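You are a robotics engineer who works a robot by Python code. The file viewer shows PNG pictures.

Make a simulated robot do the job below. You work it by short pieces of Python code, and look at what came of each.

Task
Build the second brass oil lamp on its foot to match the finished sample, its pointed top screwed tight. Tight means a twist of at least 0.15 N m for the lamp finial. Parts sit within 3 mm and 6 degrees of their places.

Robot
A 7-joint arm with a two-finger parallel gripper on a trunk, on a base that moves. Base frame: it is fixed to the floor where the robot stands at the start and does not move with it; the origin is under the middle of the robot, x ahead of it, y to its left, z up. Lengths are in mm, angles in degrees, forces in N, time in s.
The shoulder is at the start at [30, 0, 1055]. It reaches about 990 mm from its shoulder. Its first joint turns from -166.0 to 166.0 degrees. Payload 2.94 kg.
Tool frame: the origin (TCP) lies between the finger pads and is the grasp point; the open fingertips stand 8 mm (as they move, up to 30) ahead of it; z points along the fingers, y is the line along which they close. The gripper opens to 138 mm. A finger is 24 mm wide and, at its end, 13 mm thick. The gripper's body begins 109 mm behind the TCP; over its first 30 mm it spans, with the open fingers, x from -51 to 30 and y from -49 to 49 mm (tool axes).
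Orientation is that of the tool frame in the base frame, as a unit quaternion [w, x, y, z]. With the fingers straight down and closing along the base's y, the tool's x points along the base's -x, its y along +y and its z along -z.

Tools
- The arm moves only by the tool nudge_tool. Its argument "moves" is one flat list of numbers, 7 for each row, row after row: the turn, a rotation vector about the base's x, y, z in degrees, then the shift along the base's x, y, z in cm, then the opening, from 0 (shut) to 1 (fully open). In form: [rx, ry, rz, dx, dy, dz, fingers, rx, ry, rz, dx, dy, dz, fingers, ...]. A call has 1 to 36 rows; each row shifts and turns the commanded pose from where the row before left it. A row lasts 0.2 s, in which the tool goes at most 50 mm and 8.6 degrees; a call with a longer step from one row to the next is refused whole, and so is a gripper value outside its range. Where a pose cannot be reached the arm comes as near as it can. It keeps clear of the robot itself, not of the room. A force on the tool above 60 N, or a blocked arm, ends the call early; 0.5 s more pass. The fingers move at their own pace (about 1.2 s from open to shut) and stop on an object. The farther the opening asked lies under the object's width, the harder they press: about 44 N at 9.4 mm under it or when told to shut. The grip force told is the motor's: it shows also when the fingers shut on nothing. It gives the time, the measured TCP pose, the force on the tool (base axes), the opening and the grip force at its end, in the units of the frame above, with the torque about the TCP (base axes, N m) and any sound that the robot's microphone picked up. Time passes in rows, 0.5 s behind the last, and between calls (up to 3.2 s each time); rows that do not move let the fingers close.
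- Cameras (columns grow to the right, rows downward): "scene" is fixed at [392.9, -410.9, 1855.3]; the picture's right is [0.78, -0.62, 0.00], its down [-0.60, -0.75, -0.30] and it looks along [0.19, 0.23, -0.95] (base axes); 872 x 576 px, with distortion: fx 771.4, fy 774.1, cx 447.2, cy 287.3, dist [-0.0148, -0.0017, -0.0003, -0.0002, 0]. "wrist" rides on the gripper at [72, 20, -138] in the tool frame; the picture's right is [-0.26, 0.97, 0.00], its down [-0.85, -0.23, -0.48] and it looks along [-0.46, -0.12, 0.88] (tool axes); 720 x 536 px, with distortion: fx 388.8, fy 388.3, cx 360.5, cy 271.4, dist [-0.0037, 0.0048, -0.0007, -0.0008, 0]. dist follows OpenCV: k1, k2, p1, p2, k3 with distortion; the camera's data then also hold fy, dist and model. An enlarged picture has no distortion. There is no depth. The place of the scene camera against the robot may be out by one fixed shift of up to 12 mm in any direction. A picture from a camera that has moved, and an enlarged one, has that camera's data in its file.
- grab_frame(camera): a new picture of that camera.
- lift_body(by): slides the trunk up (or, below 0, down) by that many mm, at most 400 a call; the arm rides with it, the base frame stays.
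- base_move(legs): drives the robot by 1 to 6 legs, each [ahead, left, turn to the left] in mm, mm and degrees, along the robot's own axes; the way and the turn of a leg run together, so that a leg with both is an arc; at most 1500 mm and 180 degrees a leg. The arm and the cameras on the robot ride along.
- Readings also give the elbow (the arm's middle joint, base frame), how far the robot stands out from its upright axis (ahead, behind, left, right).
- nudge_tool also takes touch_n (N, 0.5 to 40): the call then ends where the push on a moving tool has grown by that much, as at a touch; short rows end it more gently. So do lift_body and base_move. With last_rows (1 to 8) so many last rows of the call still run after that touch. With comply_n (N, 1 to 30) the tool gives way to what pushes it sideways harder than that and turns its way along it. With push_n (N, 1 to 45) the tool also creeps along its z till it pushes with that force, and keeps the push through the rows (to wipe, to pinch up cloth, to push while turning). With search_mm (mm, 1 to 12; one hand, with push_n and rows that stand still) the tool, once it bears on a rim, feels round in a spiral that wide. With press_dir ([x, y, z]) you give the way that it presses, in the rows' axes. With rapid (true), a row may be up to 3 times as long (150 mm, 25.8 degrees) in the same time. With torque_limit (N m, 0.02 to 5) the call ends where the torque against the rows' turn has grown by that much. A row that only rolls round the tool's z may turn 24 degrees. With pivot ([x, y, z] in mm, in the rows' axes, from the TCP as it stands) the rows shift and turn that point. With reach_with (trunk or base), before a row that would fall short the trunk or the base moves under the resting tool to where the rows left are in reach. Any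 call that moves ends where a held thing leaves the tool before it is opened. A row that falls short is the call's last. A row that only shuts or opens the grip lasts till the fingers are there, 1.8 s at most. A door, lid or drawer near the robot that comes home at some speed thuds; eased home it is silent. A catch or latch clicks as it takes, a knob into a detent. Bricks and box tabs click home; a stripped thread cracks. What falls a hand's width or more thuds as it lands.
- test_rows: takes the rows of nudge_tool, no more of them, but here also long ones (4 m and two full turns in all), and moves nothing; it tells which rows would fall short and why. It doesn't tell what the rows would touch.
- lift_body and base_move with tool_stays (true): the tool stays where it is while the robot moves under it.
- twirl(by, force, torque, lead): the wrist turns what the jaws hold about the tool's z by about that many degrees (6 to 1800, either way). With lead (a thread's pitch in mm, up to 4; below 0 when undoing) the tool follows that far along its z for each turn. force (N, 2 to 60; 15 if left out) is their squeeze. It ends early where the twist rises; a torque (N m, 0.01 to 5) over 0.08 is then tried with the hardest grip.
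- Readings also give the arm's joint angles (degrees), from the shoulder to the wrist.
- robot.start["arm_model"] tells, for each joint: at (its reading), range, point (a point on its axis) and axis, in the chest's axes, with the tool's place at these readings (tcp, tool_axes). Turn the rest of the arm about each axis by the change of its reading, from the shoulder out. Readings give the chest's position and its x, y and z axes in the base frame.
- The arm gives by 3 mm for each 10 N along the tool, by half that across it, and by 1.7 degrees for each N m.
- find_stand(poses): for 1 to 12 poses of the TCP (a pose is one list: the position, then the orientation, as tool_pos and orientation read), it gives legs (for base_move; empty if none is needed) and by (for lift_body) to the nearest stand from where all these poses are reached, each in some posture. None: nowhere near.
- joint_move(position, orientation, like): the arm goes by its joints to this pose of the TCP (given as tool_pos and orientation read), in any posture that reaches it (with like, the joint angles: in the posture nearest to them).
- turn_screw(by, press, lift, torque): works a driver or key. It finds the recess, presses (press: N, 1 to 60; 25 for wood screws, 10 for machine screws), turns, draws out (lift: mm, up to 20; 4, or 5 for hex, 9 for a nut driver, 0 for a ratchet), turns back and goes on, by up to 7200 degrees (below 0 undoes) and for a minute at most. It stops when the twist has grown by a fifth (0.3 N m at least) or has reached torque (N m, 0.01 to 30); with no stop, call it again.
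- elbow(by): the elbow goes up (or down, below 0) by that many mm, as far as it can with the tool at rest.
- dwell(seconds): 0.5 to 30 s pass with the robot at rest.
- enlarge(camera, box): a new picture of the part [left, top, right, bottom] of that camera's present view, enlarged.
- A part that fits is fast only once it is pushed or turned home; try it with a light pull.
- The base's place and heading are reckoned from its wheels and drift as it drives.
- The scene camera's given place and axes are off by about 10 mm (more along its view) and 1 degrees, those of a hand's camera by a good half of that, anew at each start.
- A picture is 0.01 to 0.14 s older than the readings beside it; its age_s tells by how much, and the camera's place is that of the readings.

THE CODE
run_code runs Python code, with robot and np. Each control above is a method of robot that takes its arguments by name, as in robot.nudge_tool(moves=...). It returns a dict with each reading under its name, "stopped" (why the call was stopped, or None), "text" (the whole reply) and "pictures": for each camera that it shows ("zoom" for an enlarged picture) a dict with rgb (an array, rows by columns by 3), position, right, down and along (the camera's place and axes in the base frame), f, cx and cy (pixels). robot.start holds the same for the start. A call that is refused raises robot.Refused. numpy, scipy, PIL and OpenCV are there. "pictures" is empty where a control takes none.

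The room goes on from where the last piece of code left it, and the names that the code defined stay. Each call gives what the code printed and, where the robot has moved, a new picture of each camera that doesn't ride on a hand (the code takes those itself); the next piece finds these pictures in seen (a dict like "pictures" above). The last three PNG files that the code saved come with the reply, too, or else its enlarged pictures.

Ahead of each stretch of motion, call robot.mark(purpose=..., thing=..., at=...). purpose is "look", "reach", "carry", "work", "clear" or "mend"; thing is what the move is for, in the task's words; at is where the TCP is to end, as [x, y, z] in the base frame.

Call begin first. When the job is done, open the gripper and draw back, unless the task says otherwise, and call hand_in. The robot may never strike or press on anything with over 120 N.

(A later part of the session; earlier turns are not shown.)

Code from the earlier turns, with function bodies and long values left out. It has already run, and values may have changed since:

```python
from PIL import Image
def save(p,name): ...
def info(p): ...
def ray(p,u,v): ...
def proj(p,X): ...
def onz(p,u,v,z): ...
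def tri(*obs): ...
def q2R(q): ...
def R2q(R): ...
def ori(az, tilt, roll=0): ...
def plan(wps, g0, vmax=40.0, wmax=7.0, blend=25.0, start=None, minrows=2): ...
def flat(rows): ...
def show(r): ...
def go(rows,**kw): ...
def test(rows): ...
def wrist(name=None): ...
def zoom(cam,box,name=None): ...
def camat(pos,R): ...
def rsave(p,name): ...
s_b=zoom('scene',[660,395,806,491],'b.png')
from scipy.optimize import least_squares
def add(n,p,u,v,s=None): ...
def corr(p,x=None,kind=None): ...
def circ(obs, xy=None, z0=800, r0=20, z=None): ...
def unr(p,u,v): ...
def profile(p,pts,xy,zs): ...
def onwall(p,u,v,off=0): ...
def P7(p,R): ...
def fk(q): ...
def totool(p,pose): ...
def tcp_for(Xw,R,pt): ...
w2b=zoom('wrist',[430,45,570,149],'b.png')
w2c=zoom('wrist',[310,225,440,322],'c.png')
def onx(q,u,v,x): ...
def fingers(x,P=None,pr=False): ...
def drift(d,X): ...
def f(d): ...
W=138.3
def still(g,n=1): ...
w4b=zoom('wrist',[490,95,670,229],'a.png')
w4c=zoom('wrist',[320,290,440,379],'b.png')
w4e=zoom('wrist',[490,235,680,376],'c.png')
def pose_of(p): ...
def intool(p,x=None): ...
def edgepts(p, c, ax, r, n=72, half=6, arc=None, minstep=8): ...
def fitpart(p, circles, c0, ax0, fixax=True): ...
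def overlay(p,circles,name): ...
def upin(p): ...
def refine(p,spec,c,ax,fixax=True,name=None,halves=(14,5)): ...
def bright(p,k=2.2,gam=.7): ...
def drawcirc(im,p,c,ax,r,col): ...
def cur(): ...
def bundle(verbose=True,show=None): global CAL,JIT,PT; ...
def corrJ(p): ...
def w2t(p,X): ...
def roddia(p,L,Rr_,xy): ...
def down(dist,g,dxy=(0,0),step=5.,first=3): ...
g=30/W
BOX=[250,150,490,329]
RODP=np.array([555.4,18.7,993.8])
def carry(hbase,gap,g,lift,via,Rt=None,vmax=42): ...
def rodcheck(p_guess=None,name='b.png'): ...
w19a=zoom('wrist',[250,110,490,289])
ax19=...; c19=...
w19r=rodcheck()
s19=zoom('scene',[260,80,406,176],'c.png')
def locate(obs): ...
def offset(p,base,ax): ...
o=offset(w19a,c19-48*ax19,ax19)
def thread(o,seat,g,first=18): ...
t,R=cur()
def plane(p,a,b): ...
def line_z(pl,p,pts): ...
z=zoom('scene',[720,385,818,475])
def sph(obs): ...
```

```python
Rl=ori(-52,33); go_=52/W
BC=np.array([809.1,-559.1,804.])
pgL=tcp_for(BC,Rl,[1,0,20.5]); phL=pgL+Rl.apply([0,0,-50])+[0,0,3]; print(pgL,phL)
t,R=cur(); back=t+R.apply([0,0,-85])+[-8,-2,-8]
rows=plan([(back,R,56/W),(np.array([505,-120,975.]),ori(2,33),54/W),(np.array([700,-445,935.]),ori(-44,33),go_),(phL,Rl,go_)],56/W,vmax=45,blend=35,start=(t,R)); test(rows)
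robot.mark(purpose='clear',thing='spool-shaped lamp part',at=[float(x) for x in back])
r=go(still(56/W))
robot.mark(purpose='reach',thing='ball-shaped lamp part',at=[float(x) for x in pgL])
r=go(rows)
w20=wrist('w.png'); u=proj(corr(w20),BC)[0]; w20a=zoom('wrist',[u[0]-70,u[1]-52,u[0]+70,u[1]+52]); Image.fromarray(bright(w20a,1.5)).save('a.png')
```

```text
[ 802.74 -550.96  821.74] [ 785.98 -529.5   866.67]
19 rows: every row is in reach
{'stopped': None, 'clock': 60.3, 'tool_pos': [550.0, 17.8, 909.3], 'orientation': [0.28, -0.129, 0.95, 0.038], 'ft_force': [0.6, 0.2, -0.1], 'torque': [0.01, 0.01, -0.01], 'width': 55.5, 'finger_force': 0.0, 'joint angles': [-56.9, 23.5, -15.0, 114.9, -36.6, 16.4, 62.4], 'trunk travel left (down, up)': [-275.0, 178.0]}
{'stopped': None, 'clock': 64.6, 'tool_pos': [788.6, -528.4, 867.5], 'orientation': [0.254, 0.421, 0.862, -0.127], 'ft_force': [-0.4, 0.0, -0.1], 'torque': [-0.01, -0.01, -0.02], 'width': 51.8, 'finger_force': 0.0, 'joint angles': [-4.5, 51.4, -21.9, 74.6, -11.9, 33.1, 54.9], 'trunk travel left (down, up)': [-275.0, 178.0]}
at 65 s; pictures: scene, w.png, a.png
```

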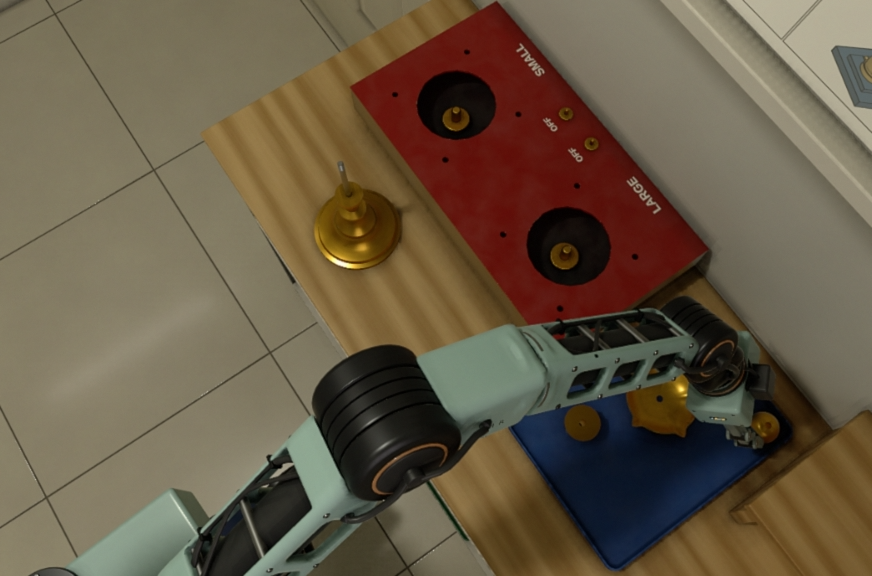

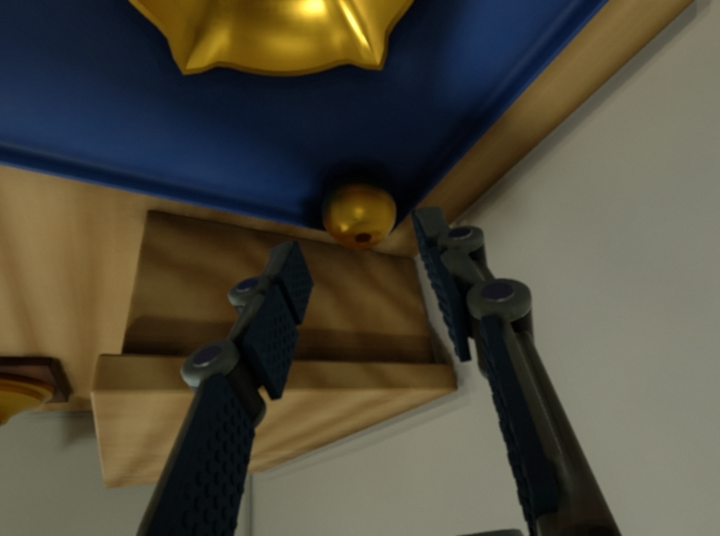

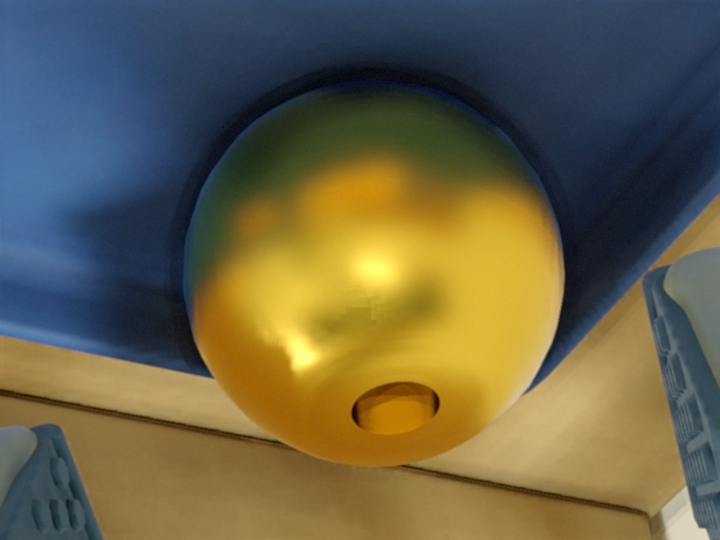

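```python
def ballfit(p,L,Rr_,hole,D=42.,hh=18.,ax=None):
    q=intool(p); o,d1=ray(q,*L); _,d2=ray(q,*Rr_); _,dh=ray(q,*hole)
    half=np.arccos(d1@d2)/2; dist=D/2/np.sin(half); m=(d1+d2)/np.linalg.norm(d1+d2); ax=upin(p) if ax is None else ax
    # centre: at that distance, with the hole hh above it
    s=least_squares(lambda k:[np.linalg.norm(dh*k[0]-hh*ax)-dist],[dist]); return o+dh*s.x[0]-hh*ax, o+m*dist
t,R=cur(); cA,cB=ballfit(w20a,(184,288),(565,270),(395.5,408)); print(cA,cB,t+R.apply(cA),R.inv().apply(BC-t))
print('hole',onz(corr(w20a),395.5,408,822),'dia',circ([(w20a,[(351.5,411),(439.5,404),(400,382),(390,434.5)])],None,z=822))
```

```text
[ 2.41 -0.74 75.64] [ 2.03 -0.72 75.52] [ 811.51 -560.28  802.96] [ 3.87 -1.92 73.46]
hole [ 810.63 -559.58  822.  ] dia [ 810.69 -559.7   822.      9.42    0.02]
at 65 s; pictures: none, as the robot has not moved
```

```python
d=R.apply(np.array([2.5,-0.8,75.0])-[1,0,20.5])
rows=plan([(t+d,R,48.5/W)],50/W,vmax=8,start=(t,R)); g=34/W
r=go(rows,touch_n=3)
if r['stopped'] is None: r=go(still(g,2))
w21a=zoom('wrist',[290,185,430,289]); Image.fromarray(bright(w21a,1.5)).save('a.png')
```

```text
{'stopped': None, 'clock': 67.4, 'tool_pos': [803.4, -552.4, 820.1], 'orientation': [0.253, 0.421, 0.862, -0.128], 'ft_force': [0.7, -1.0, 0.0], 'torque': [0.0, -0.03, 0.01], 'width': 48.7, 'finger_force': 0.0, 'joint angles': [-1.1, 58.4, -20.8, 69.1, -11.0, 31.1, 54.1], 'trunk travel left (down, up)': [-275.0, 178.0]}
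{'stopped': None, 'clock': 68.8, 'tool_pos': [803.1, -552.5, 820.2], 'orientation': [0.253, 0.421, 0.862, -0.128], 'ft_force': [0.4, 0.6, -0.5], 'torque': [0.02, 0.01, 0.01], 'width': 41.5, 'finger_force': 26.4, 'joint angles': [-1.0, 58.3, -20.8, 69.3, -11.0, 30.9, 54.0], 'trunk travel left (down, up)': [-275.0, 178.0]}
at 69 s; pictures: scene, a.png
```

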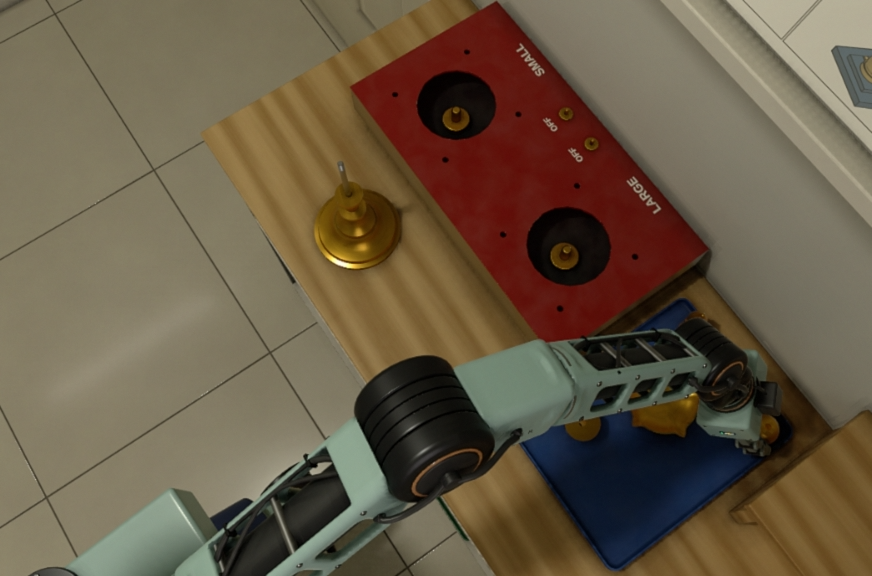

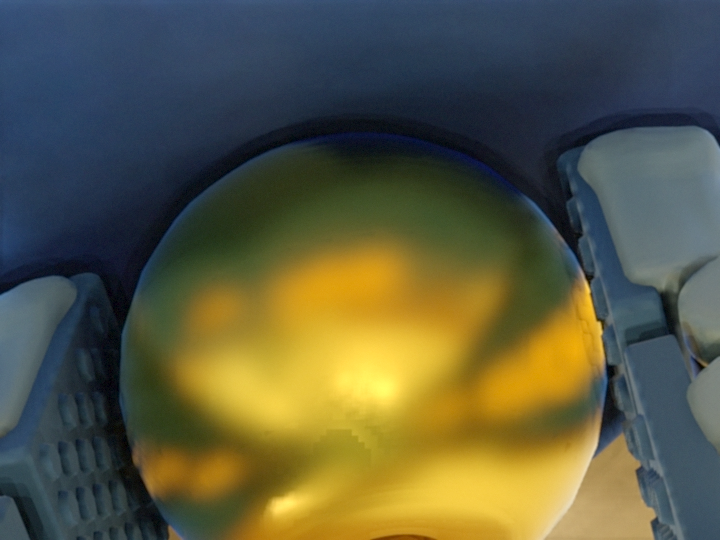

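```python
BB=[285,200,435,312]
w21b=zoom('wrist',BB); Image.fromarray(bright(w21b,1.5)).save('c.png')
cA,cB=ballfit(w21a,(120,390),(606,365),(400,565)); print(cB)
ax21=upin(w21b); hb=cB-18*ax21
rows,pH=carry(hb,22,g,[-25,30,80],[(640,-300,1020,.55)]); print(pH); test(rows)
robot.mark(purpose='carry',thing='ball-shaped lamp part',at=[float(x) for x in pH-[0,0,113]])
r=go(rows)
w22b=zoom('wrist',BB); Image.fromarray(bright(w22b,1.2)).save('a.png'); w22r=rodcheck(); w22a=zoom('wrist',[250,110,490,289]);s22=zoom('scene',[260,80,406,176])
```

```text
[-0.38  0.03 20.82]
[ 544.15   15.59 1051.06]
21 rows: every row is in reach
{'stopped': None, 'clock': 73.4, 'tool_pos': [545.2, 15.4, 1051.3], 'orientation': [0.285, -0.125, 0.95, 0.039], 'ft_force': [1.0, 0.5, -2.2], 'torque': [-0.01, 0.08, -0.01], 'width': 41.5, 'finger_force': 26.2, 'joint angles': [-42.6, 9.9, 2.3, 106.6, -27.7, 36.9, 48.3], 'trunk travel left (down, up)': [-275.0, 178.0]}
at 73 s; pictures: scene, c.png, a.png, b.png
```

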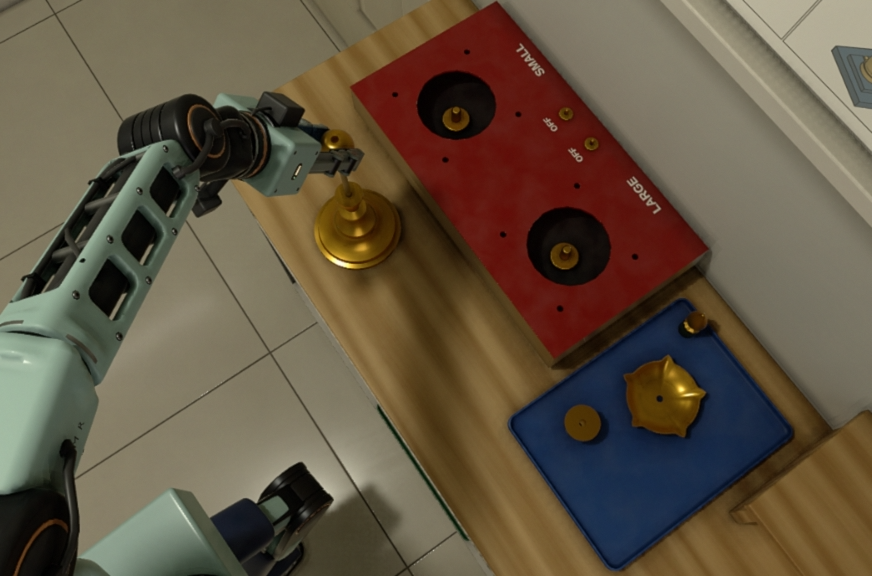

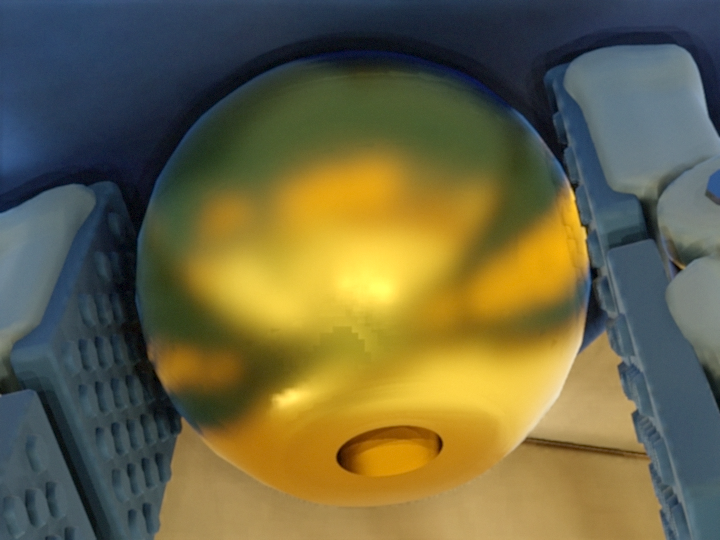

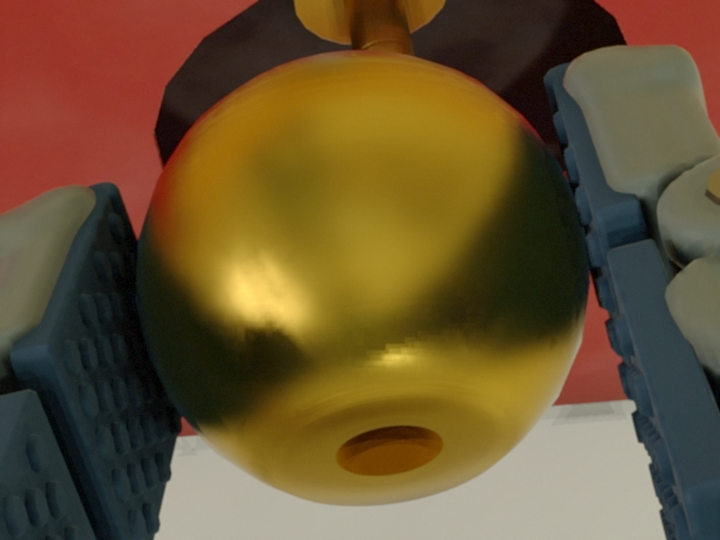

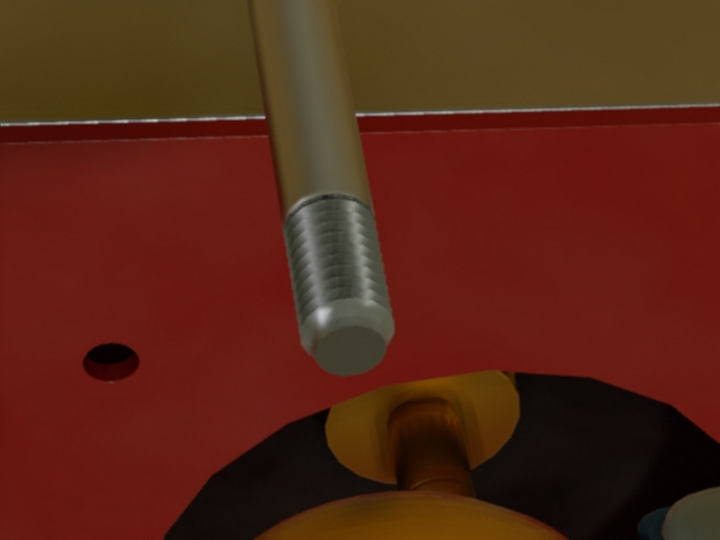

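```python
save(w22a,'a.png'); save(s22,'b.png')
def blob(p,n,kind='dark',rad=30):
    u=proj(corr(p),PT[n])[0]; return u
print(blob(w22a,'h6'))
cA,cB=ballfit(w22b,(137,295),(590,265),(389.5,450.5),ax=ax21); print(cA,cB)
```

```text
[557.42 225.89]
[-0.44 -0.06 20.88] [-0.5   0.04 20.86]
at 73 s; pictures: a.png, b.png
```

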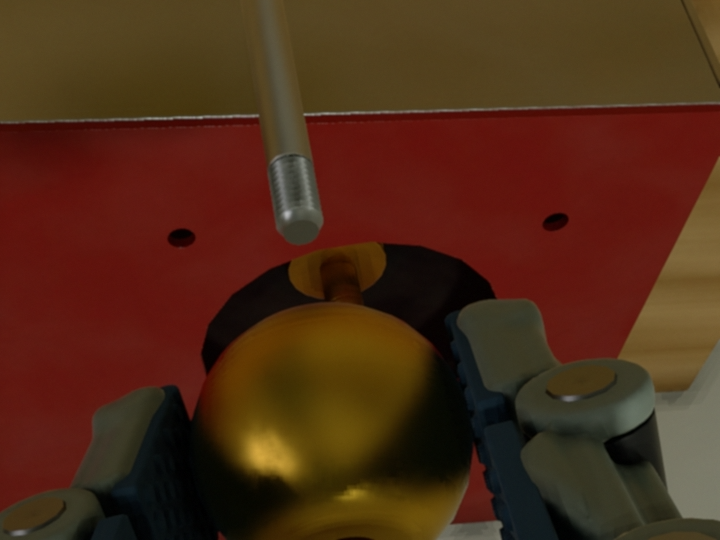

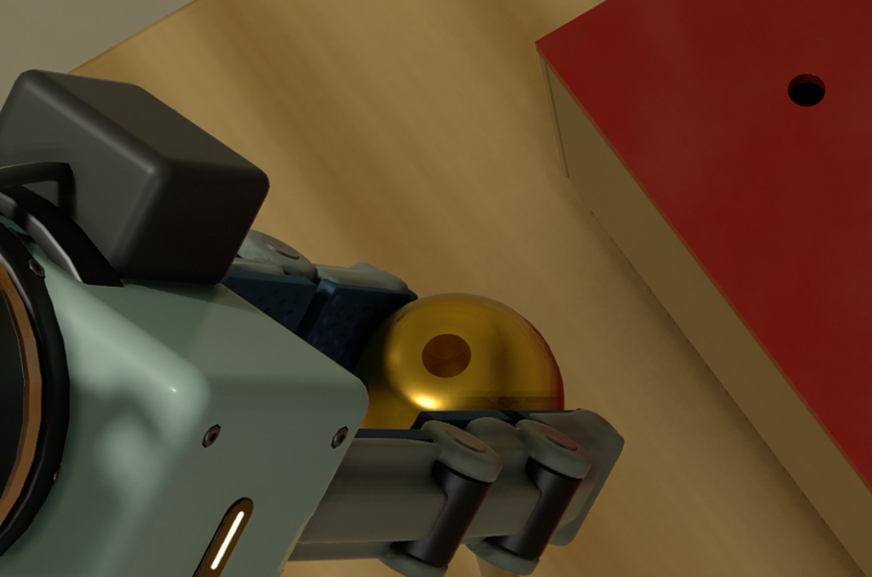

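```python
locate([('rod',w22r,349.5,350),('h5',w22r,111,362),('h6',w22a,555.5,221.5)])
o=offset(w22a,cA-18*ax21,ax21)
os_=PT['rod']-onz(corr(s22),446.5,356,PT['rod'][2]-o[2]+36); print('scene',os_)
o[:2]=(2*o[:2]+os_[:2])/3
if np.linalg.norm(o[:2])<2:
    r=thread(o,903,g)
    t,R=cur(); print('base at',t+R.apply(cA-18*ax21)); wrist('w.png')
```

```text
jit [ 1.15  1.07  0.01 -0.06 -0.07  0.  ] res [ 0.59  0.3  -0.84 -0.19  0.12  0.03]
rod - base [ -1.95   0.6  -22.63] axis lean [-0.29 -0.51]
scene [ -1.14   1.   -58.63]
{'stopped': "stopped in row 8: the force on the tool changed by as much as was asked; the commanded pose now lies on the row's line, as far along as the tool got", 'clock': 75.5, 'tool_pos': [543.2, 16.6, 1025.2], 'orientation': [0.285, -0.124, 0.95, 0.038], 'ft_force': [0.9, -0.7, -2.3], 'torque': [-0.01, -0.07, -0.03], 'width': 41.5, 'finger_force': 26.3, 'joint angles': [-43.6, 11.4, 1.6, 109.3, -30.9, 33.3, 52.4], 'trunk travel left (down, up)': [-275.0, 178.0]}
base at [554.16  19.47 990.31]
at 75 s; pictures: scene, w.png
```

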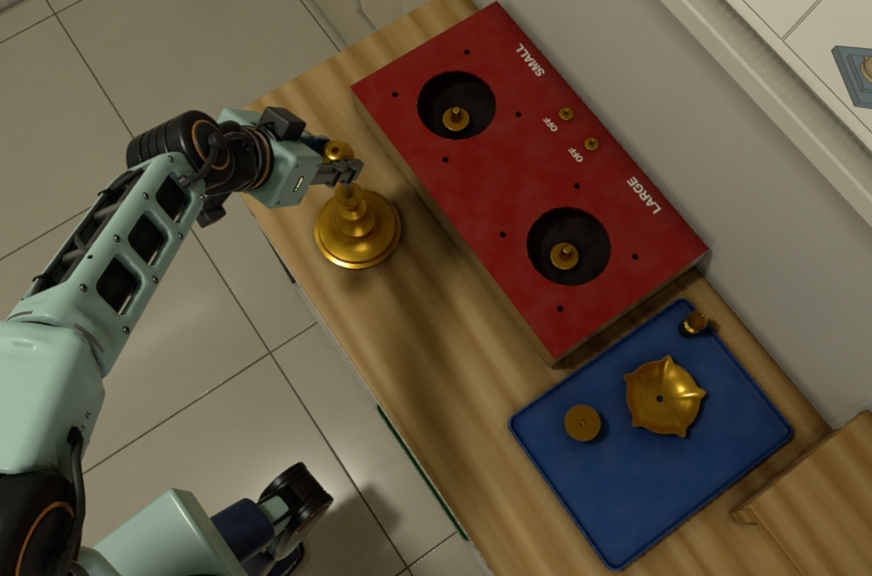

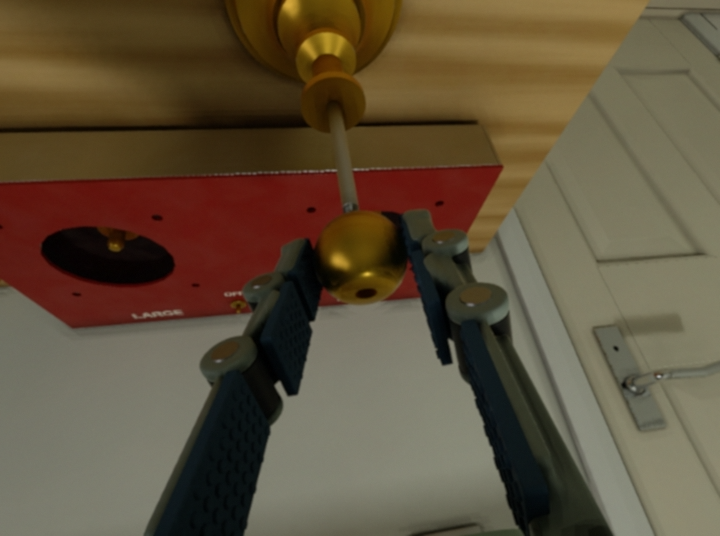

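```python
w23b=zoom('wrist',BB); Image.fromarray(bright(w23b,1.2)).save('a.png'); w23a=zoom('wrist',[250,110,490,289],'b.png'); s23=zoom('scene',[260,100,406,196],'c.png')
```

```text
at 75 s; pictures: a.png, b.png, c.png
```

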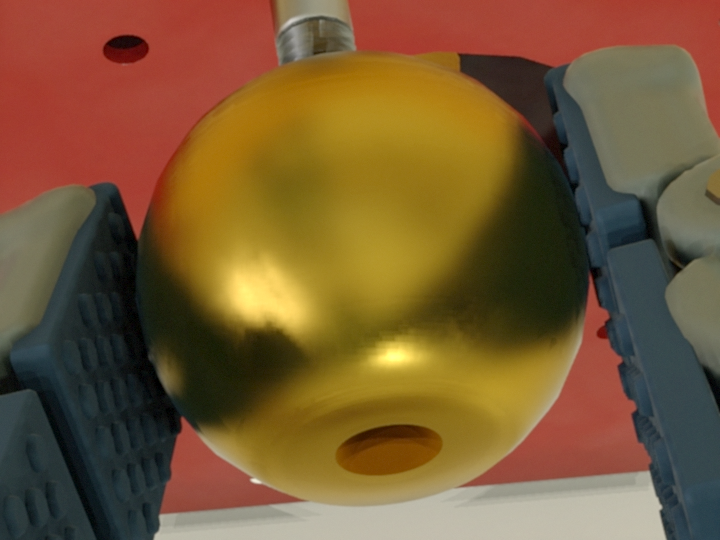

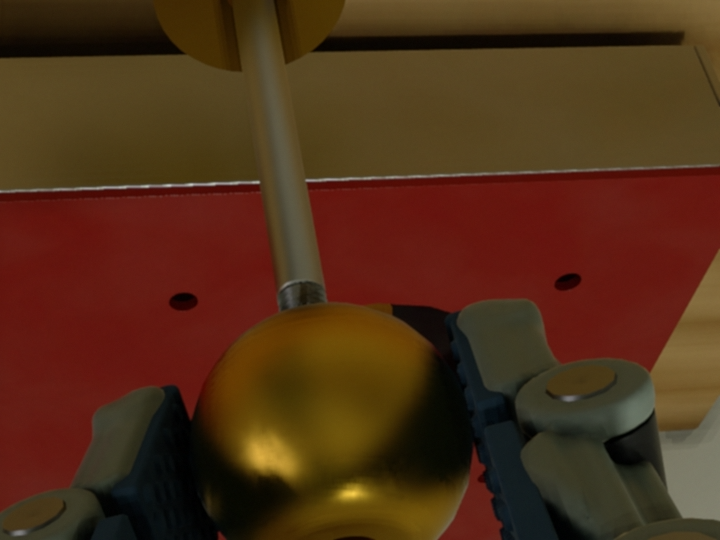

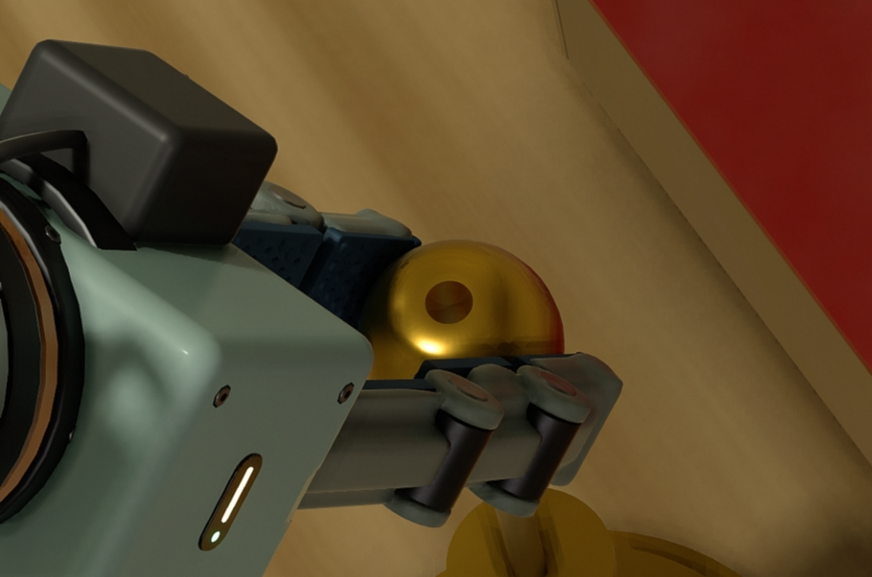

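```python
r=go(down(20,g,(0.7,-0.4),step=4,first=1),touch_n=4)
if r['stopped'] is None:
    r=go(down(60,g,step=12),comply_n=3)
    if r['stopped'] is None: r=go(down(13,g,step=2.6),touch_n=4)
t,R=cur(); print('base at',t+R.apply(cA-18*ax21)); wrist('w.png');
```

```text
{'stopped': None, 'clock': 77.0, 'tool_pos': [544.1, 15.1, 1005.2], 'orientation': [0.285, -0.125, 0.95, 0.039], 'ft_force': [0.2, 0.6, -3.4], 'torque': [0.0, 0.01, 0.02], 'width': 41.5, 'finger_force': 26.4, 'joint angles': [-44.1, 12.9, 0.8, 110.9, -32.9, 30.5, 54.8], 'trunk travel left (down, up)': [-275.0, 178.0]}
{'stopped': None, 'clock': 78.4, 'tool_pos': [544.4, 14.4, 944.7], 'orientation': [0.283, -0.127, 0.95, 0.038], 'ft_force': [2.1, 1.8, -2.9], 'torque': [-0.02, 0.04, 0.03], 'width': 41.5, 'finger_force': 26.7, 'joint angles': [-47.6, 18.3, -3.4, 114.8, -41.1, 22.6, 64.7], 'trunk travel left (down, up)': [-275.0, 178.0]}
{'stopped': "stopped in row 5: the force on the tool changed by as much as was asked; the commanded pose now lies on the row's line, as far along as the tool got", 'clock': 79.9, 'tool_pos': [544.1, 15.2, 937.5], 'orientation': [0.283, -0.126, 0.95, 0.039], 'ft_force': [-0.2, 0.3, -1.6], 'torque': [0.0, 0.04, 0.0], 'width': 41.5, 'finger_force': 26.0, 'joint angles': [-48.5, 19.0, -4.3, 115.2, -42.4, 21.6, 66.4], 'trunk travel left (down, up)': [-275.0, 178.0]}
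base at [555.7   19.09 902.59]
at 80 s; pictures: scene, w.png
```

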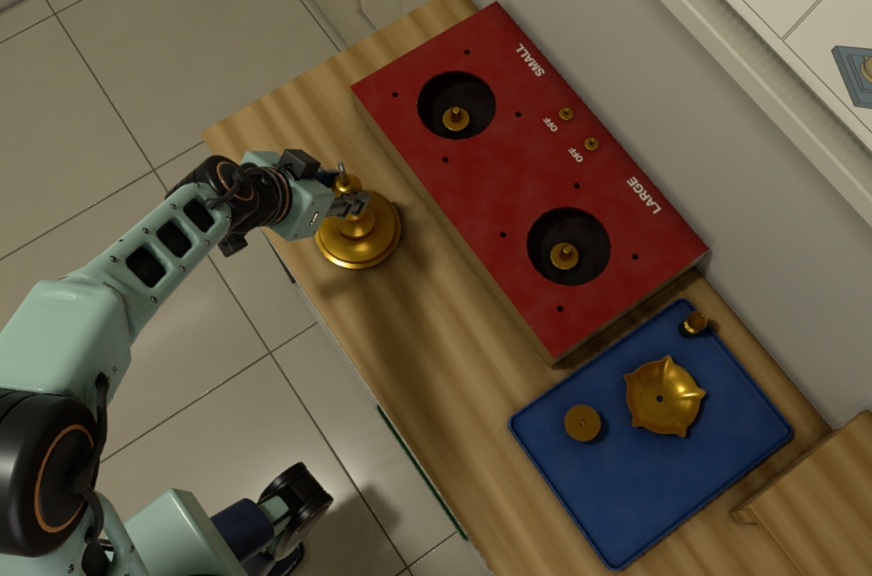

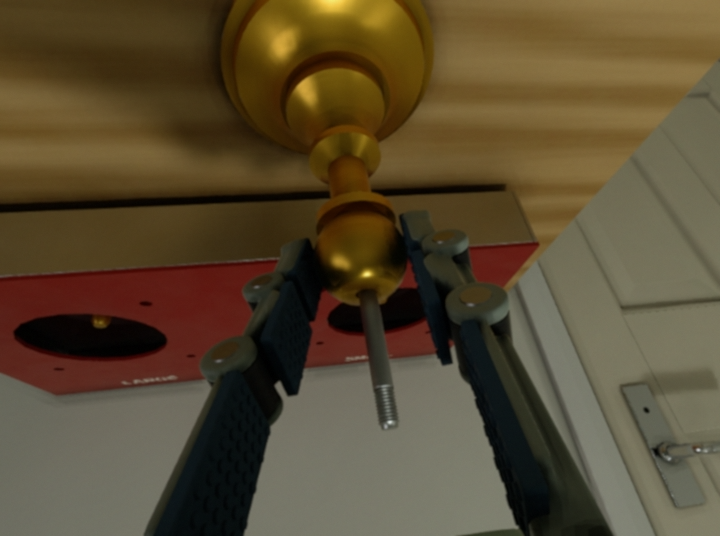

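```python
Cp=PT['cup'][:2]
print('cup top',circ([(w4b,[(101,432),(608,232),(505,161),(200,500),(300,218),(400,437)])],Cp,819))
print('cup flange top',circ([(w4b,[(101,195),(295,41),(358,68),(190,81)]),(w2b,[(198,205),(355,59),(270,95),(415,78)])],Cp,790,14))
print('cup flange bot',circ([(w4b,[(290,17),(190,52),(120,125)]),(w2b,[(345,40),(260,77)])],Cp,786,14))
Rc=ori(0,33); go_=62/W
pgC=tcp_for(PT['cup']-[0,0,4],Rc,[0,0,11]); phC=pgC+Rc.apply([0,0,-50])+[0,0,10]; print(pgC,phC)
t,R=cur(); back=t+R.apply([0,0,-65])+[-14,-4,-10]
rows=plan([(back,R,58/W),(np.array([515,-110,975.]),ori(10,33),60/W),(np.array([570,-350,925.]),ori(1,33),go_),(phC,Rc,go_)],58/W,vmax=45,blend=30,start=(t,R)); test(rows)
robot.mark(purpose='clear',thing='ball-shaped lamp part',at=[float(x) for x in back])
r=go(still(58/W))
robot.mark(purpose='reach',thing='cup-shaped lamp part',at=[float(x) for x in pgC])
r=go(rows)
w24=wrist('w.png'); u=proj(corr(w24),PT['cup']-[0,0,14])[0]; w24a=zoom('wrist',[u[0]-100,u[1]-75,u[0]+100,u[1]+74])
t,R=cur(); c24,ax,e=refine(w24a,[(0,24,None)],R.inv().apply(PT['cup']-t),upin(w24a),name='a.png',halves=(20,8,4)); print(t,c24,t+R.apply(c24),e)
```

```text
cup top [ 618.63 -403.26  820.6    47.15    1.09]
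cup flange top [ 618.63 -403.26  791.43   28.38    0.54]
cup flange bot [ 618.63 -403.26  792.36   35.56    1.35]
[ 612.64 -403.26  825.05] [ 585.41 -403.26  876.99]
14 rows: every row is in reach
{'stopped': None, 'clock': 80.4, 'tool_pos': [544.2, 15.3, 937.7], 'orientation': [0.283, -0.126, 0.95, 0.039], 'ft_force': [-0.6, -0.8, -0.5], 'torque': [0.03, 0.01, 0.0], 'width': 57.6, 'finger_force': 0.1, 'joint angles': [-48.5, 19.0, -4.3, 115.2, -42.4, 21.6, 66.4], 'trunk travel left (down, up)': [-275.0, 178.0]}
{'stopped': None, 'clock': 83.8, 'tool_pos': [586.3, -405.1, 876.2], 'orientation': [0.284, 0.001, 0.959, 0.001], 'ft_force': [-0.2, 0.2, -0.1], 'torque': [0.01, 0.02, 0.0], 'width': 61.3, 'finger_force': 0.0, 'joint angles': [39.8, 19.6, 28.8, 132.1, 38.0, -1.9, -53.1], 'trunk travel left (down, up)': [-275.0, 178.0]}
[ 585.76 -404.86  876.49] [ 2.24  0.11 66.54] [ 620.07 -404.58  819.43] 0.04389100111526445
at 84 s; pictures: scene, w.png, a.png
```

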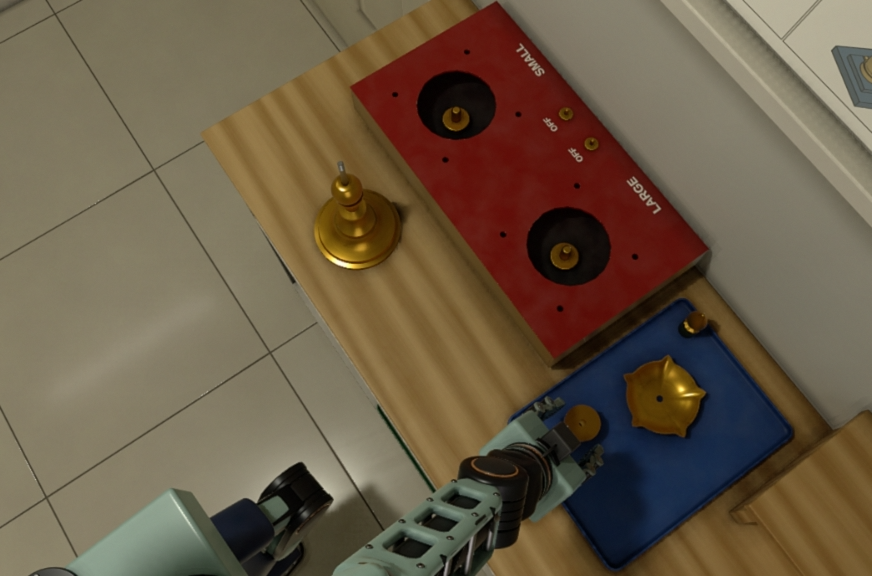

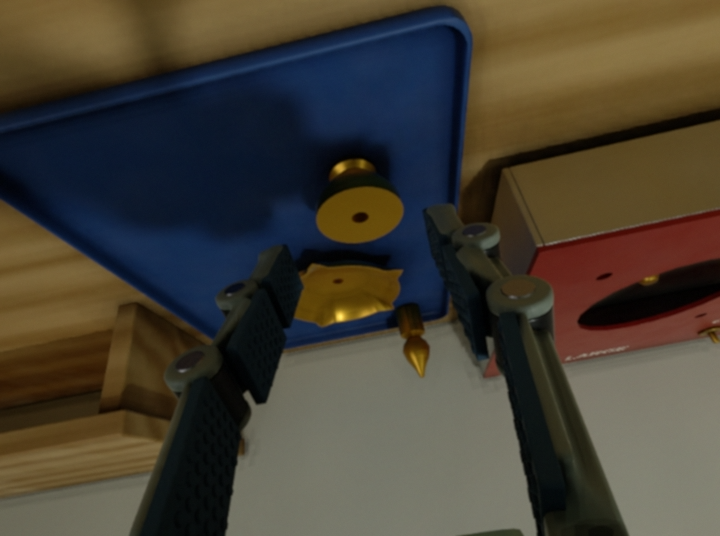

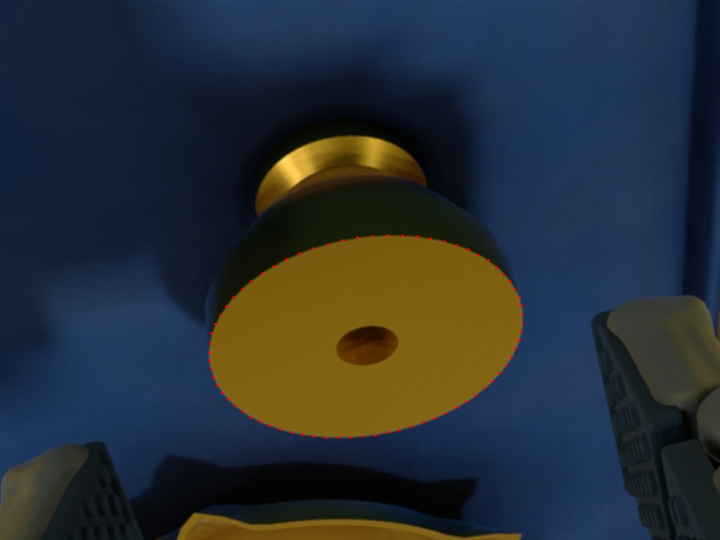

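```python
w24d=zoom('wrist',[280,245,450,385])
d=R.apply(c24-[-2.2,0,7.6]); g=40/W
rows=plan([(t+d,R,56/W)],go_,vmax=22,start=(t,R))
r=go(np.vstack([rows,still(56/W),still(g,2)]))
CUP=[(0,24,(-60,60)),(0,24,(125,235)),(-30,14,(-75,75))]
w25a=zoom('wrist',BOX); c25,ax25,e=refine(w25a,CUP[:2],np.array([-2.2,0,7.6]),upin(w25a),fixax=True,halves=(20,8,4)); print(c25,ax25,e)
pts=edgepts(w25a,c25-30*ax25,ax25,14,arc=(-75,75),half=10); q=intool(w25a)
def f(x):
    cc=c25-x[0]*ax25; out=[]
    for u in pts:
        o,dd=ray(q,*u); X=o+dd*((cc-o)@ax25)/(dd@ax25); out.append(np.linalg.norm(X-cc)-x[1])
    return out
print(least_squares(f,[30,14],loss='soft_l1',f_scale=.1).x)
overlay(w25a,[(0,0,pts),(0,0,edgepts(w25a,c25,ax25,24,half=4))],'a.png'); save(w24d,'b.png')
```

```text
{'stopped': None, 'clock': 86.1, 'tool_pos': [613.7, -403.4, 825.3], 'orientation': [0.282, 0.0, 0.959, 0.001], 'ft_force': [-0.4, -0.3, 0.1], 'torque': [0.03, -0.02, 0.02], 'width': 45.5, 'finger_force': 23.8, 'joint angles': [39.3, 31.3, 30.5, 127.7, 39.7, -9.7, -57.8], 'trunk travel left (down, up)': [-275.0, 178.0]}
[-1.44  0.14  8.8 ] [-0.54  0.   -0.84] 0.05470564953569961
[30.03 14.01]
at 86 s; pictures: scene, a.png, b.png
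```

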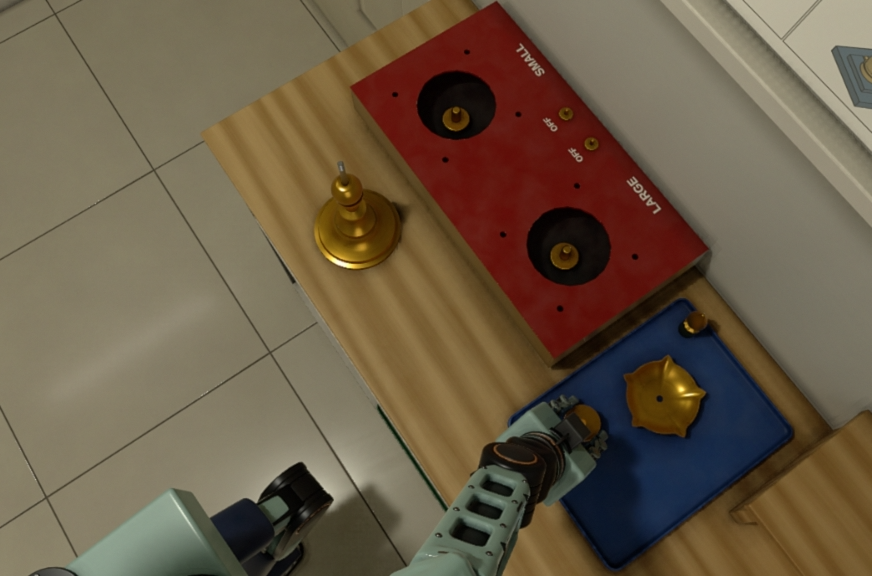

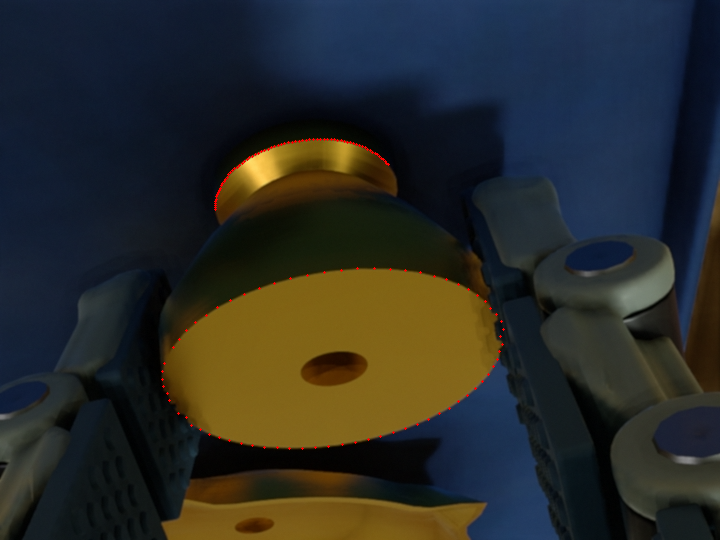

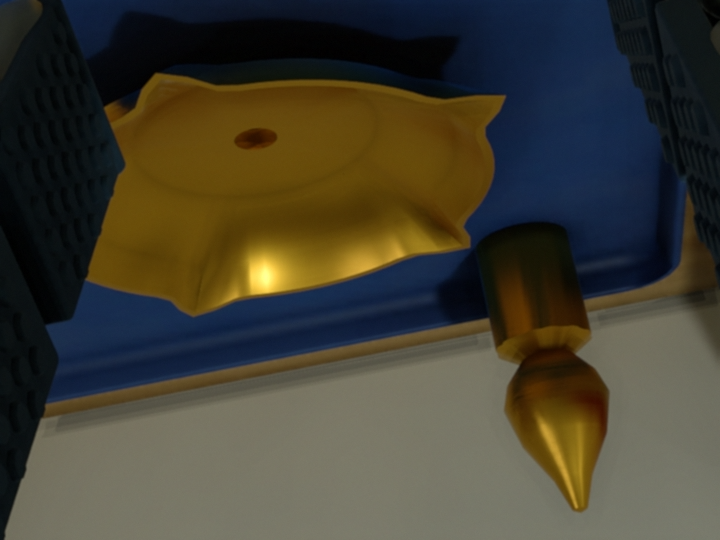

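```python
hb=c25-34*ax25
rows,pH=carry(hb,22,g,[-8,5,95],[(575,-250,1020,.45)]); print(pH); test(rows)
robot.mark(purpose='carry',thing='cup-shaped lamp part',at=[float(x) for x in pH-[0,0,77]])
r=go(rows)
w26b=zoom('wrist',BOX); c26,ax26,e=refine(w26b,CUP,c25,ax25,fixax=False,halves=(10,4)); print(c26,ax26,upin(w26b),e)
w26a=zoom('wrist',[250,130,490,309],'a.png'); w26r=rodcheck(); s26=zoom('scene',[260,80,406,176],'c.png')
```

```text
[ 549.55   17.01 1056.39]
17 rows: every row is in reach
{'stopped': None, 'clock': 90.3, 'tool_pos': [548.3, 14.4, 1054.6], 'orientation': [0.284, -0.126, 0.95, 0.039], 'ft_force': [0.6, 0.4, -3.1], 'torque': [-0.02, 0.02, 0.03], 'width': 45.5, 'finger_force': 23.2, 'joint angles': [-49.9, 10.2, -6.2, 105.5, -24.1, 37.0, 45.1], 'trunk travel left (down, up)': [-275.0, 178.0]}
[-1.57  0.07  9.38] [-0.54  0.   -0.84] [-0.55  0.   -0.84] 0.04953952296373306
at 90 s; pictures: scene, a.png, b.png, c.png
```

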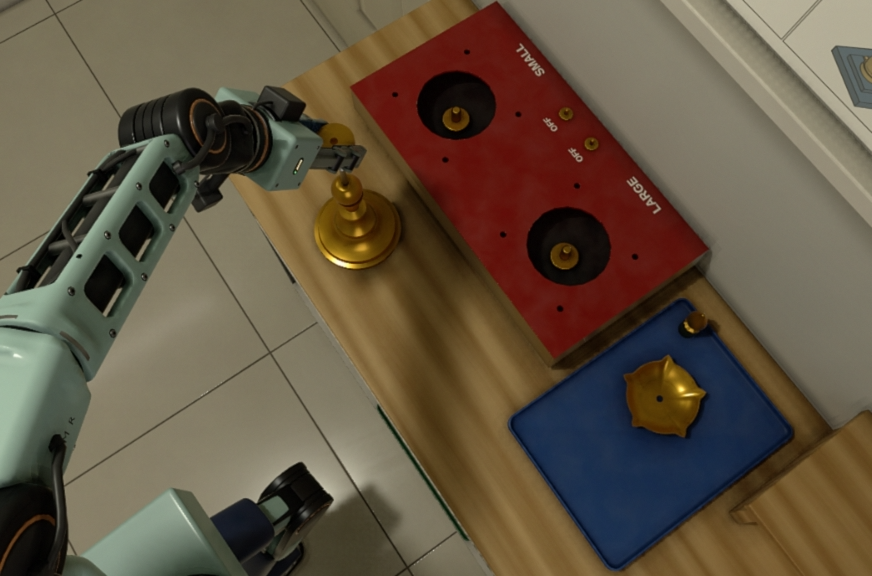

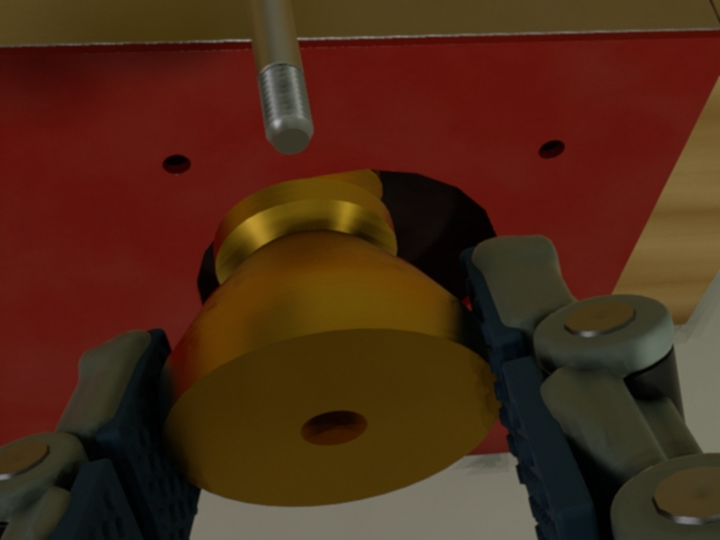

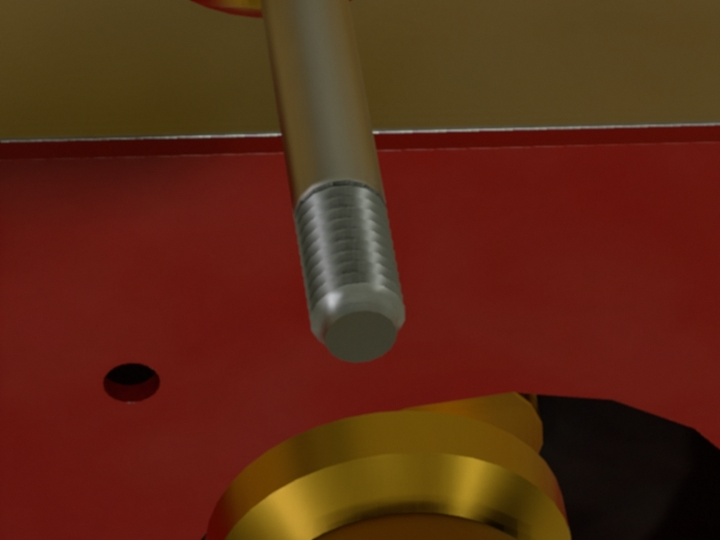

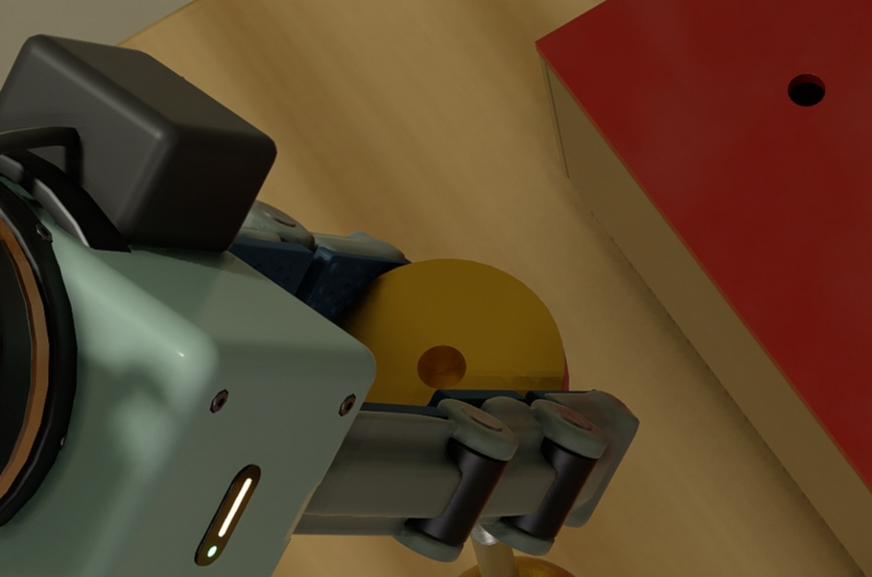

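```python
locate([('rod',w26r,361.5,336),('h5',w26r,131.5,382.5),('h6',w26a,552,149.5)])
o=offset(w26a,c26-34*ax26,ax26)
os_=PT['rod']-onz(corr(s26),441.5,367,PT['rod'][2]-o[2]+34); print('scene',os_)
t,R=cur(); ok=RODP-(t+R.apply(c26-34*ax26)); print('by readings',ok)
o[:2]=.4*o[:2]+.4*os_[:2]+.2*ok[:2]+[.25,-.15]; print(o)
if np.linalg.norm(o[:2])<4:
    r=thread(o,939,g)
    t,R=cur(); print('base at',t+R.apply(c26-34*ax26)); wrist('w.png')
```

```text
jit [ 0.21  2.16  0.52 -0.02 -0.06 -0.06] res [ 0.22  0.79 -0.34 -0.23 -0.03 -0.51]
rod - base [ -0.     0.85 -20.8 ] axis lean [-0.14 -0.12]
scene [  0.2   0.3 -54.8]
by readings [  1.47   1.5  -19.49]
[  0.62   0.61 -20.8 ]
{'stopped': None, 'clock': 92.4, 'tool_pos': [548.9, 17.6, 1015.0], 'orientation': [0.285, -0.126, 0.95, 0.039], 'ft_force': [-0.3, -0.5, -2.4], 'torque': [-0.02, 0.04, 0.02], 'width': 45.5, 'finger_force': 23.5, 'joint angles': [-50.8, 12.9, -7.1, 109.0, -27.4, 31.4, 49.5], 'trunk travel left (down, up)': [-275.0, 178.0]}
{'stopped': None, 'clock': 93.4, 'tool_pos': [550.7, 17.4, 985.8], 'orientation': [0.285, -0.126, 0.95, 0.039], 'ft_force': [0.7, -0.1, -3.5], 'torque': [-0.02, 0.04, 0.0], 'width': 45.5, 'finger_force': 23.8, 'joint angles': [-51.7, 15.3, -8.4, 111.3, -30.2, 27.0, 53.1], 'trunk travel left (down, up)': [-275.0, 178.0]}
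{'stopped': "stopped in row 5: the force on the tool changed by as much as was asked; the commanded pose now lies on the row's line, as far along as the tool got", 'clock': 94.9, 'tool_pos': [549.0, 17.0, 980.1], 'orientation': [0.284, -0.126, 0.95, 0.039], 'ft_force': [-0.4, 0.5, -2.0], 'torque': [0.0, 0.01, 0.03], 'width': 45.5, 'finger_force': 23.1, 'joint angles': [-51.9, 15.9, -8.7, 111.6, -30.7, 26.2, 53.9], 'trunk travel left (down, up)': [-275.0, 178.0]}
base at [555.49  19.38 938.85]
at 95 s; pictures: scene, w.png
```

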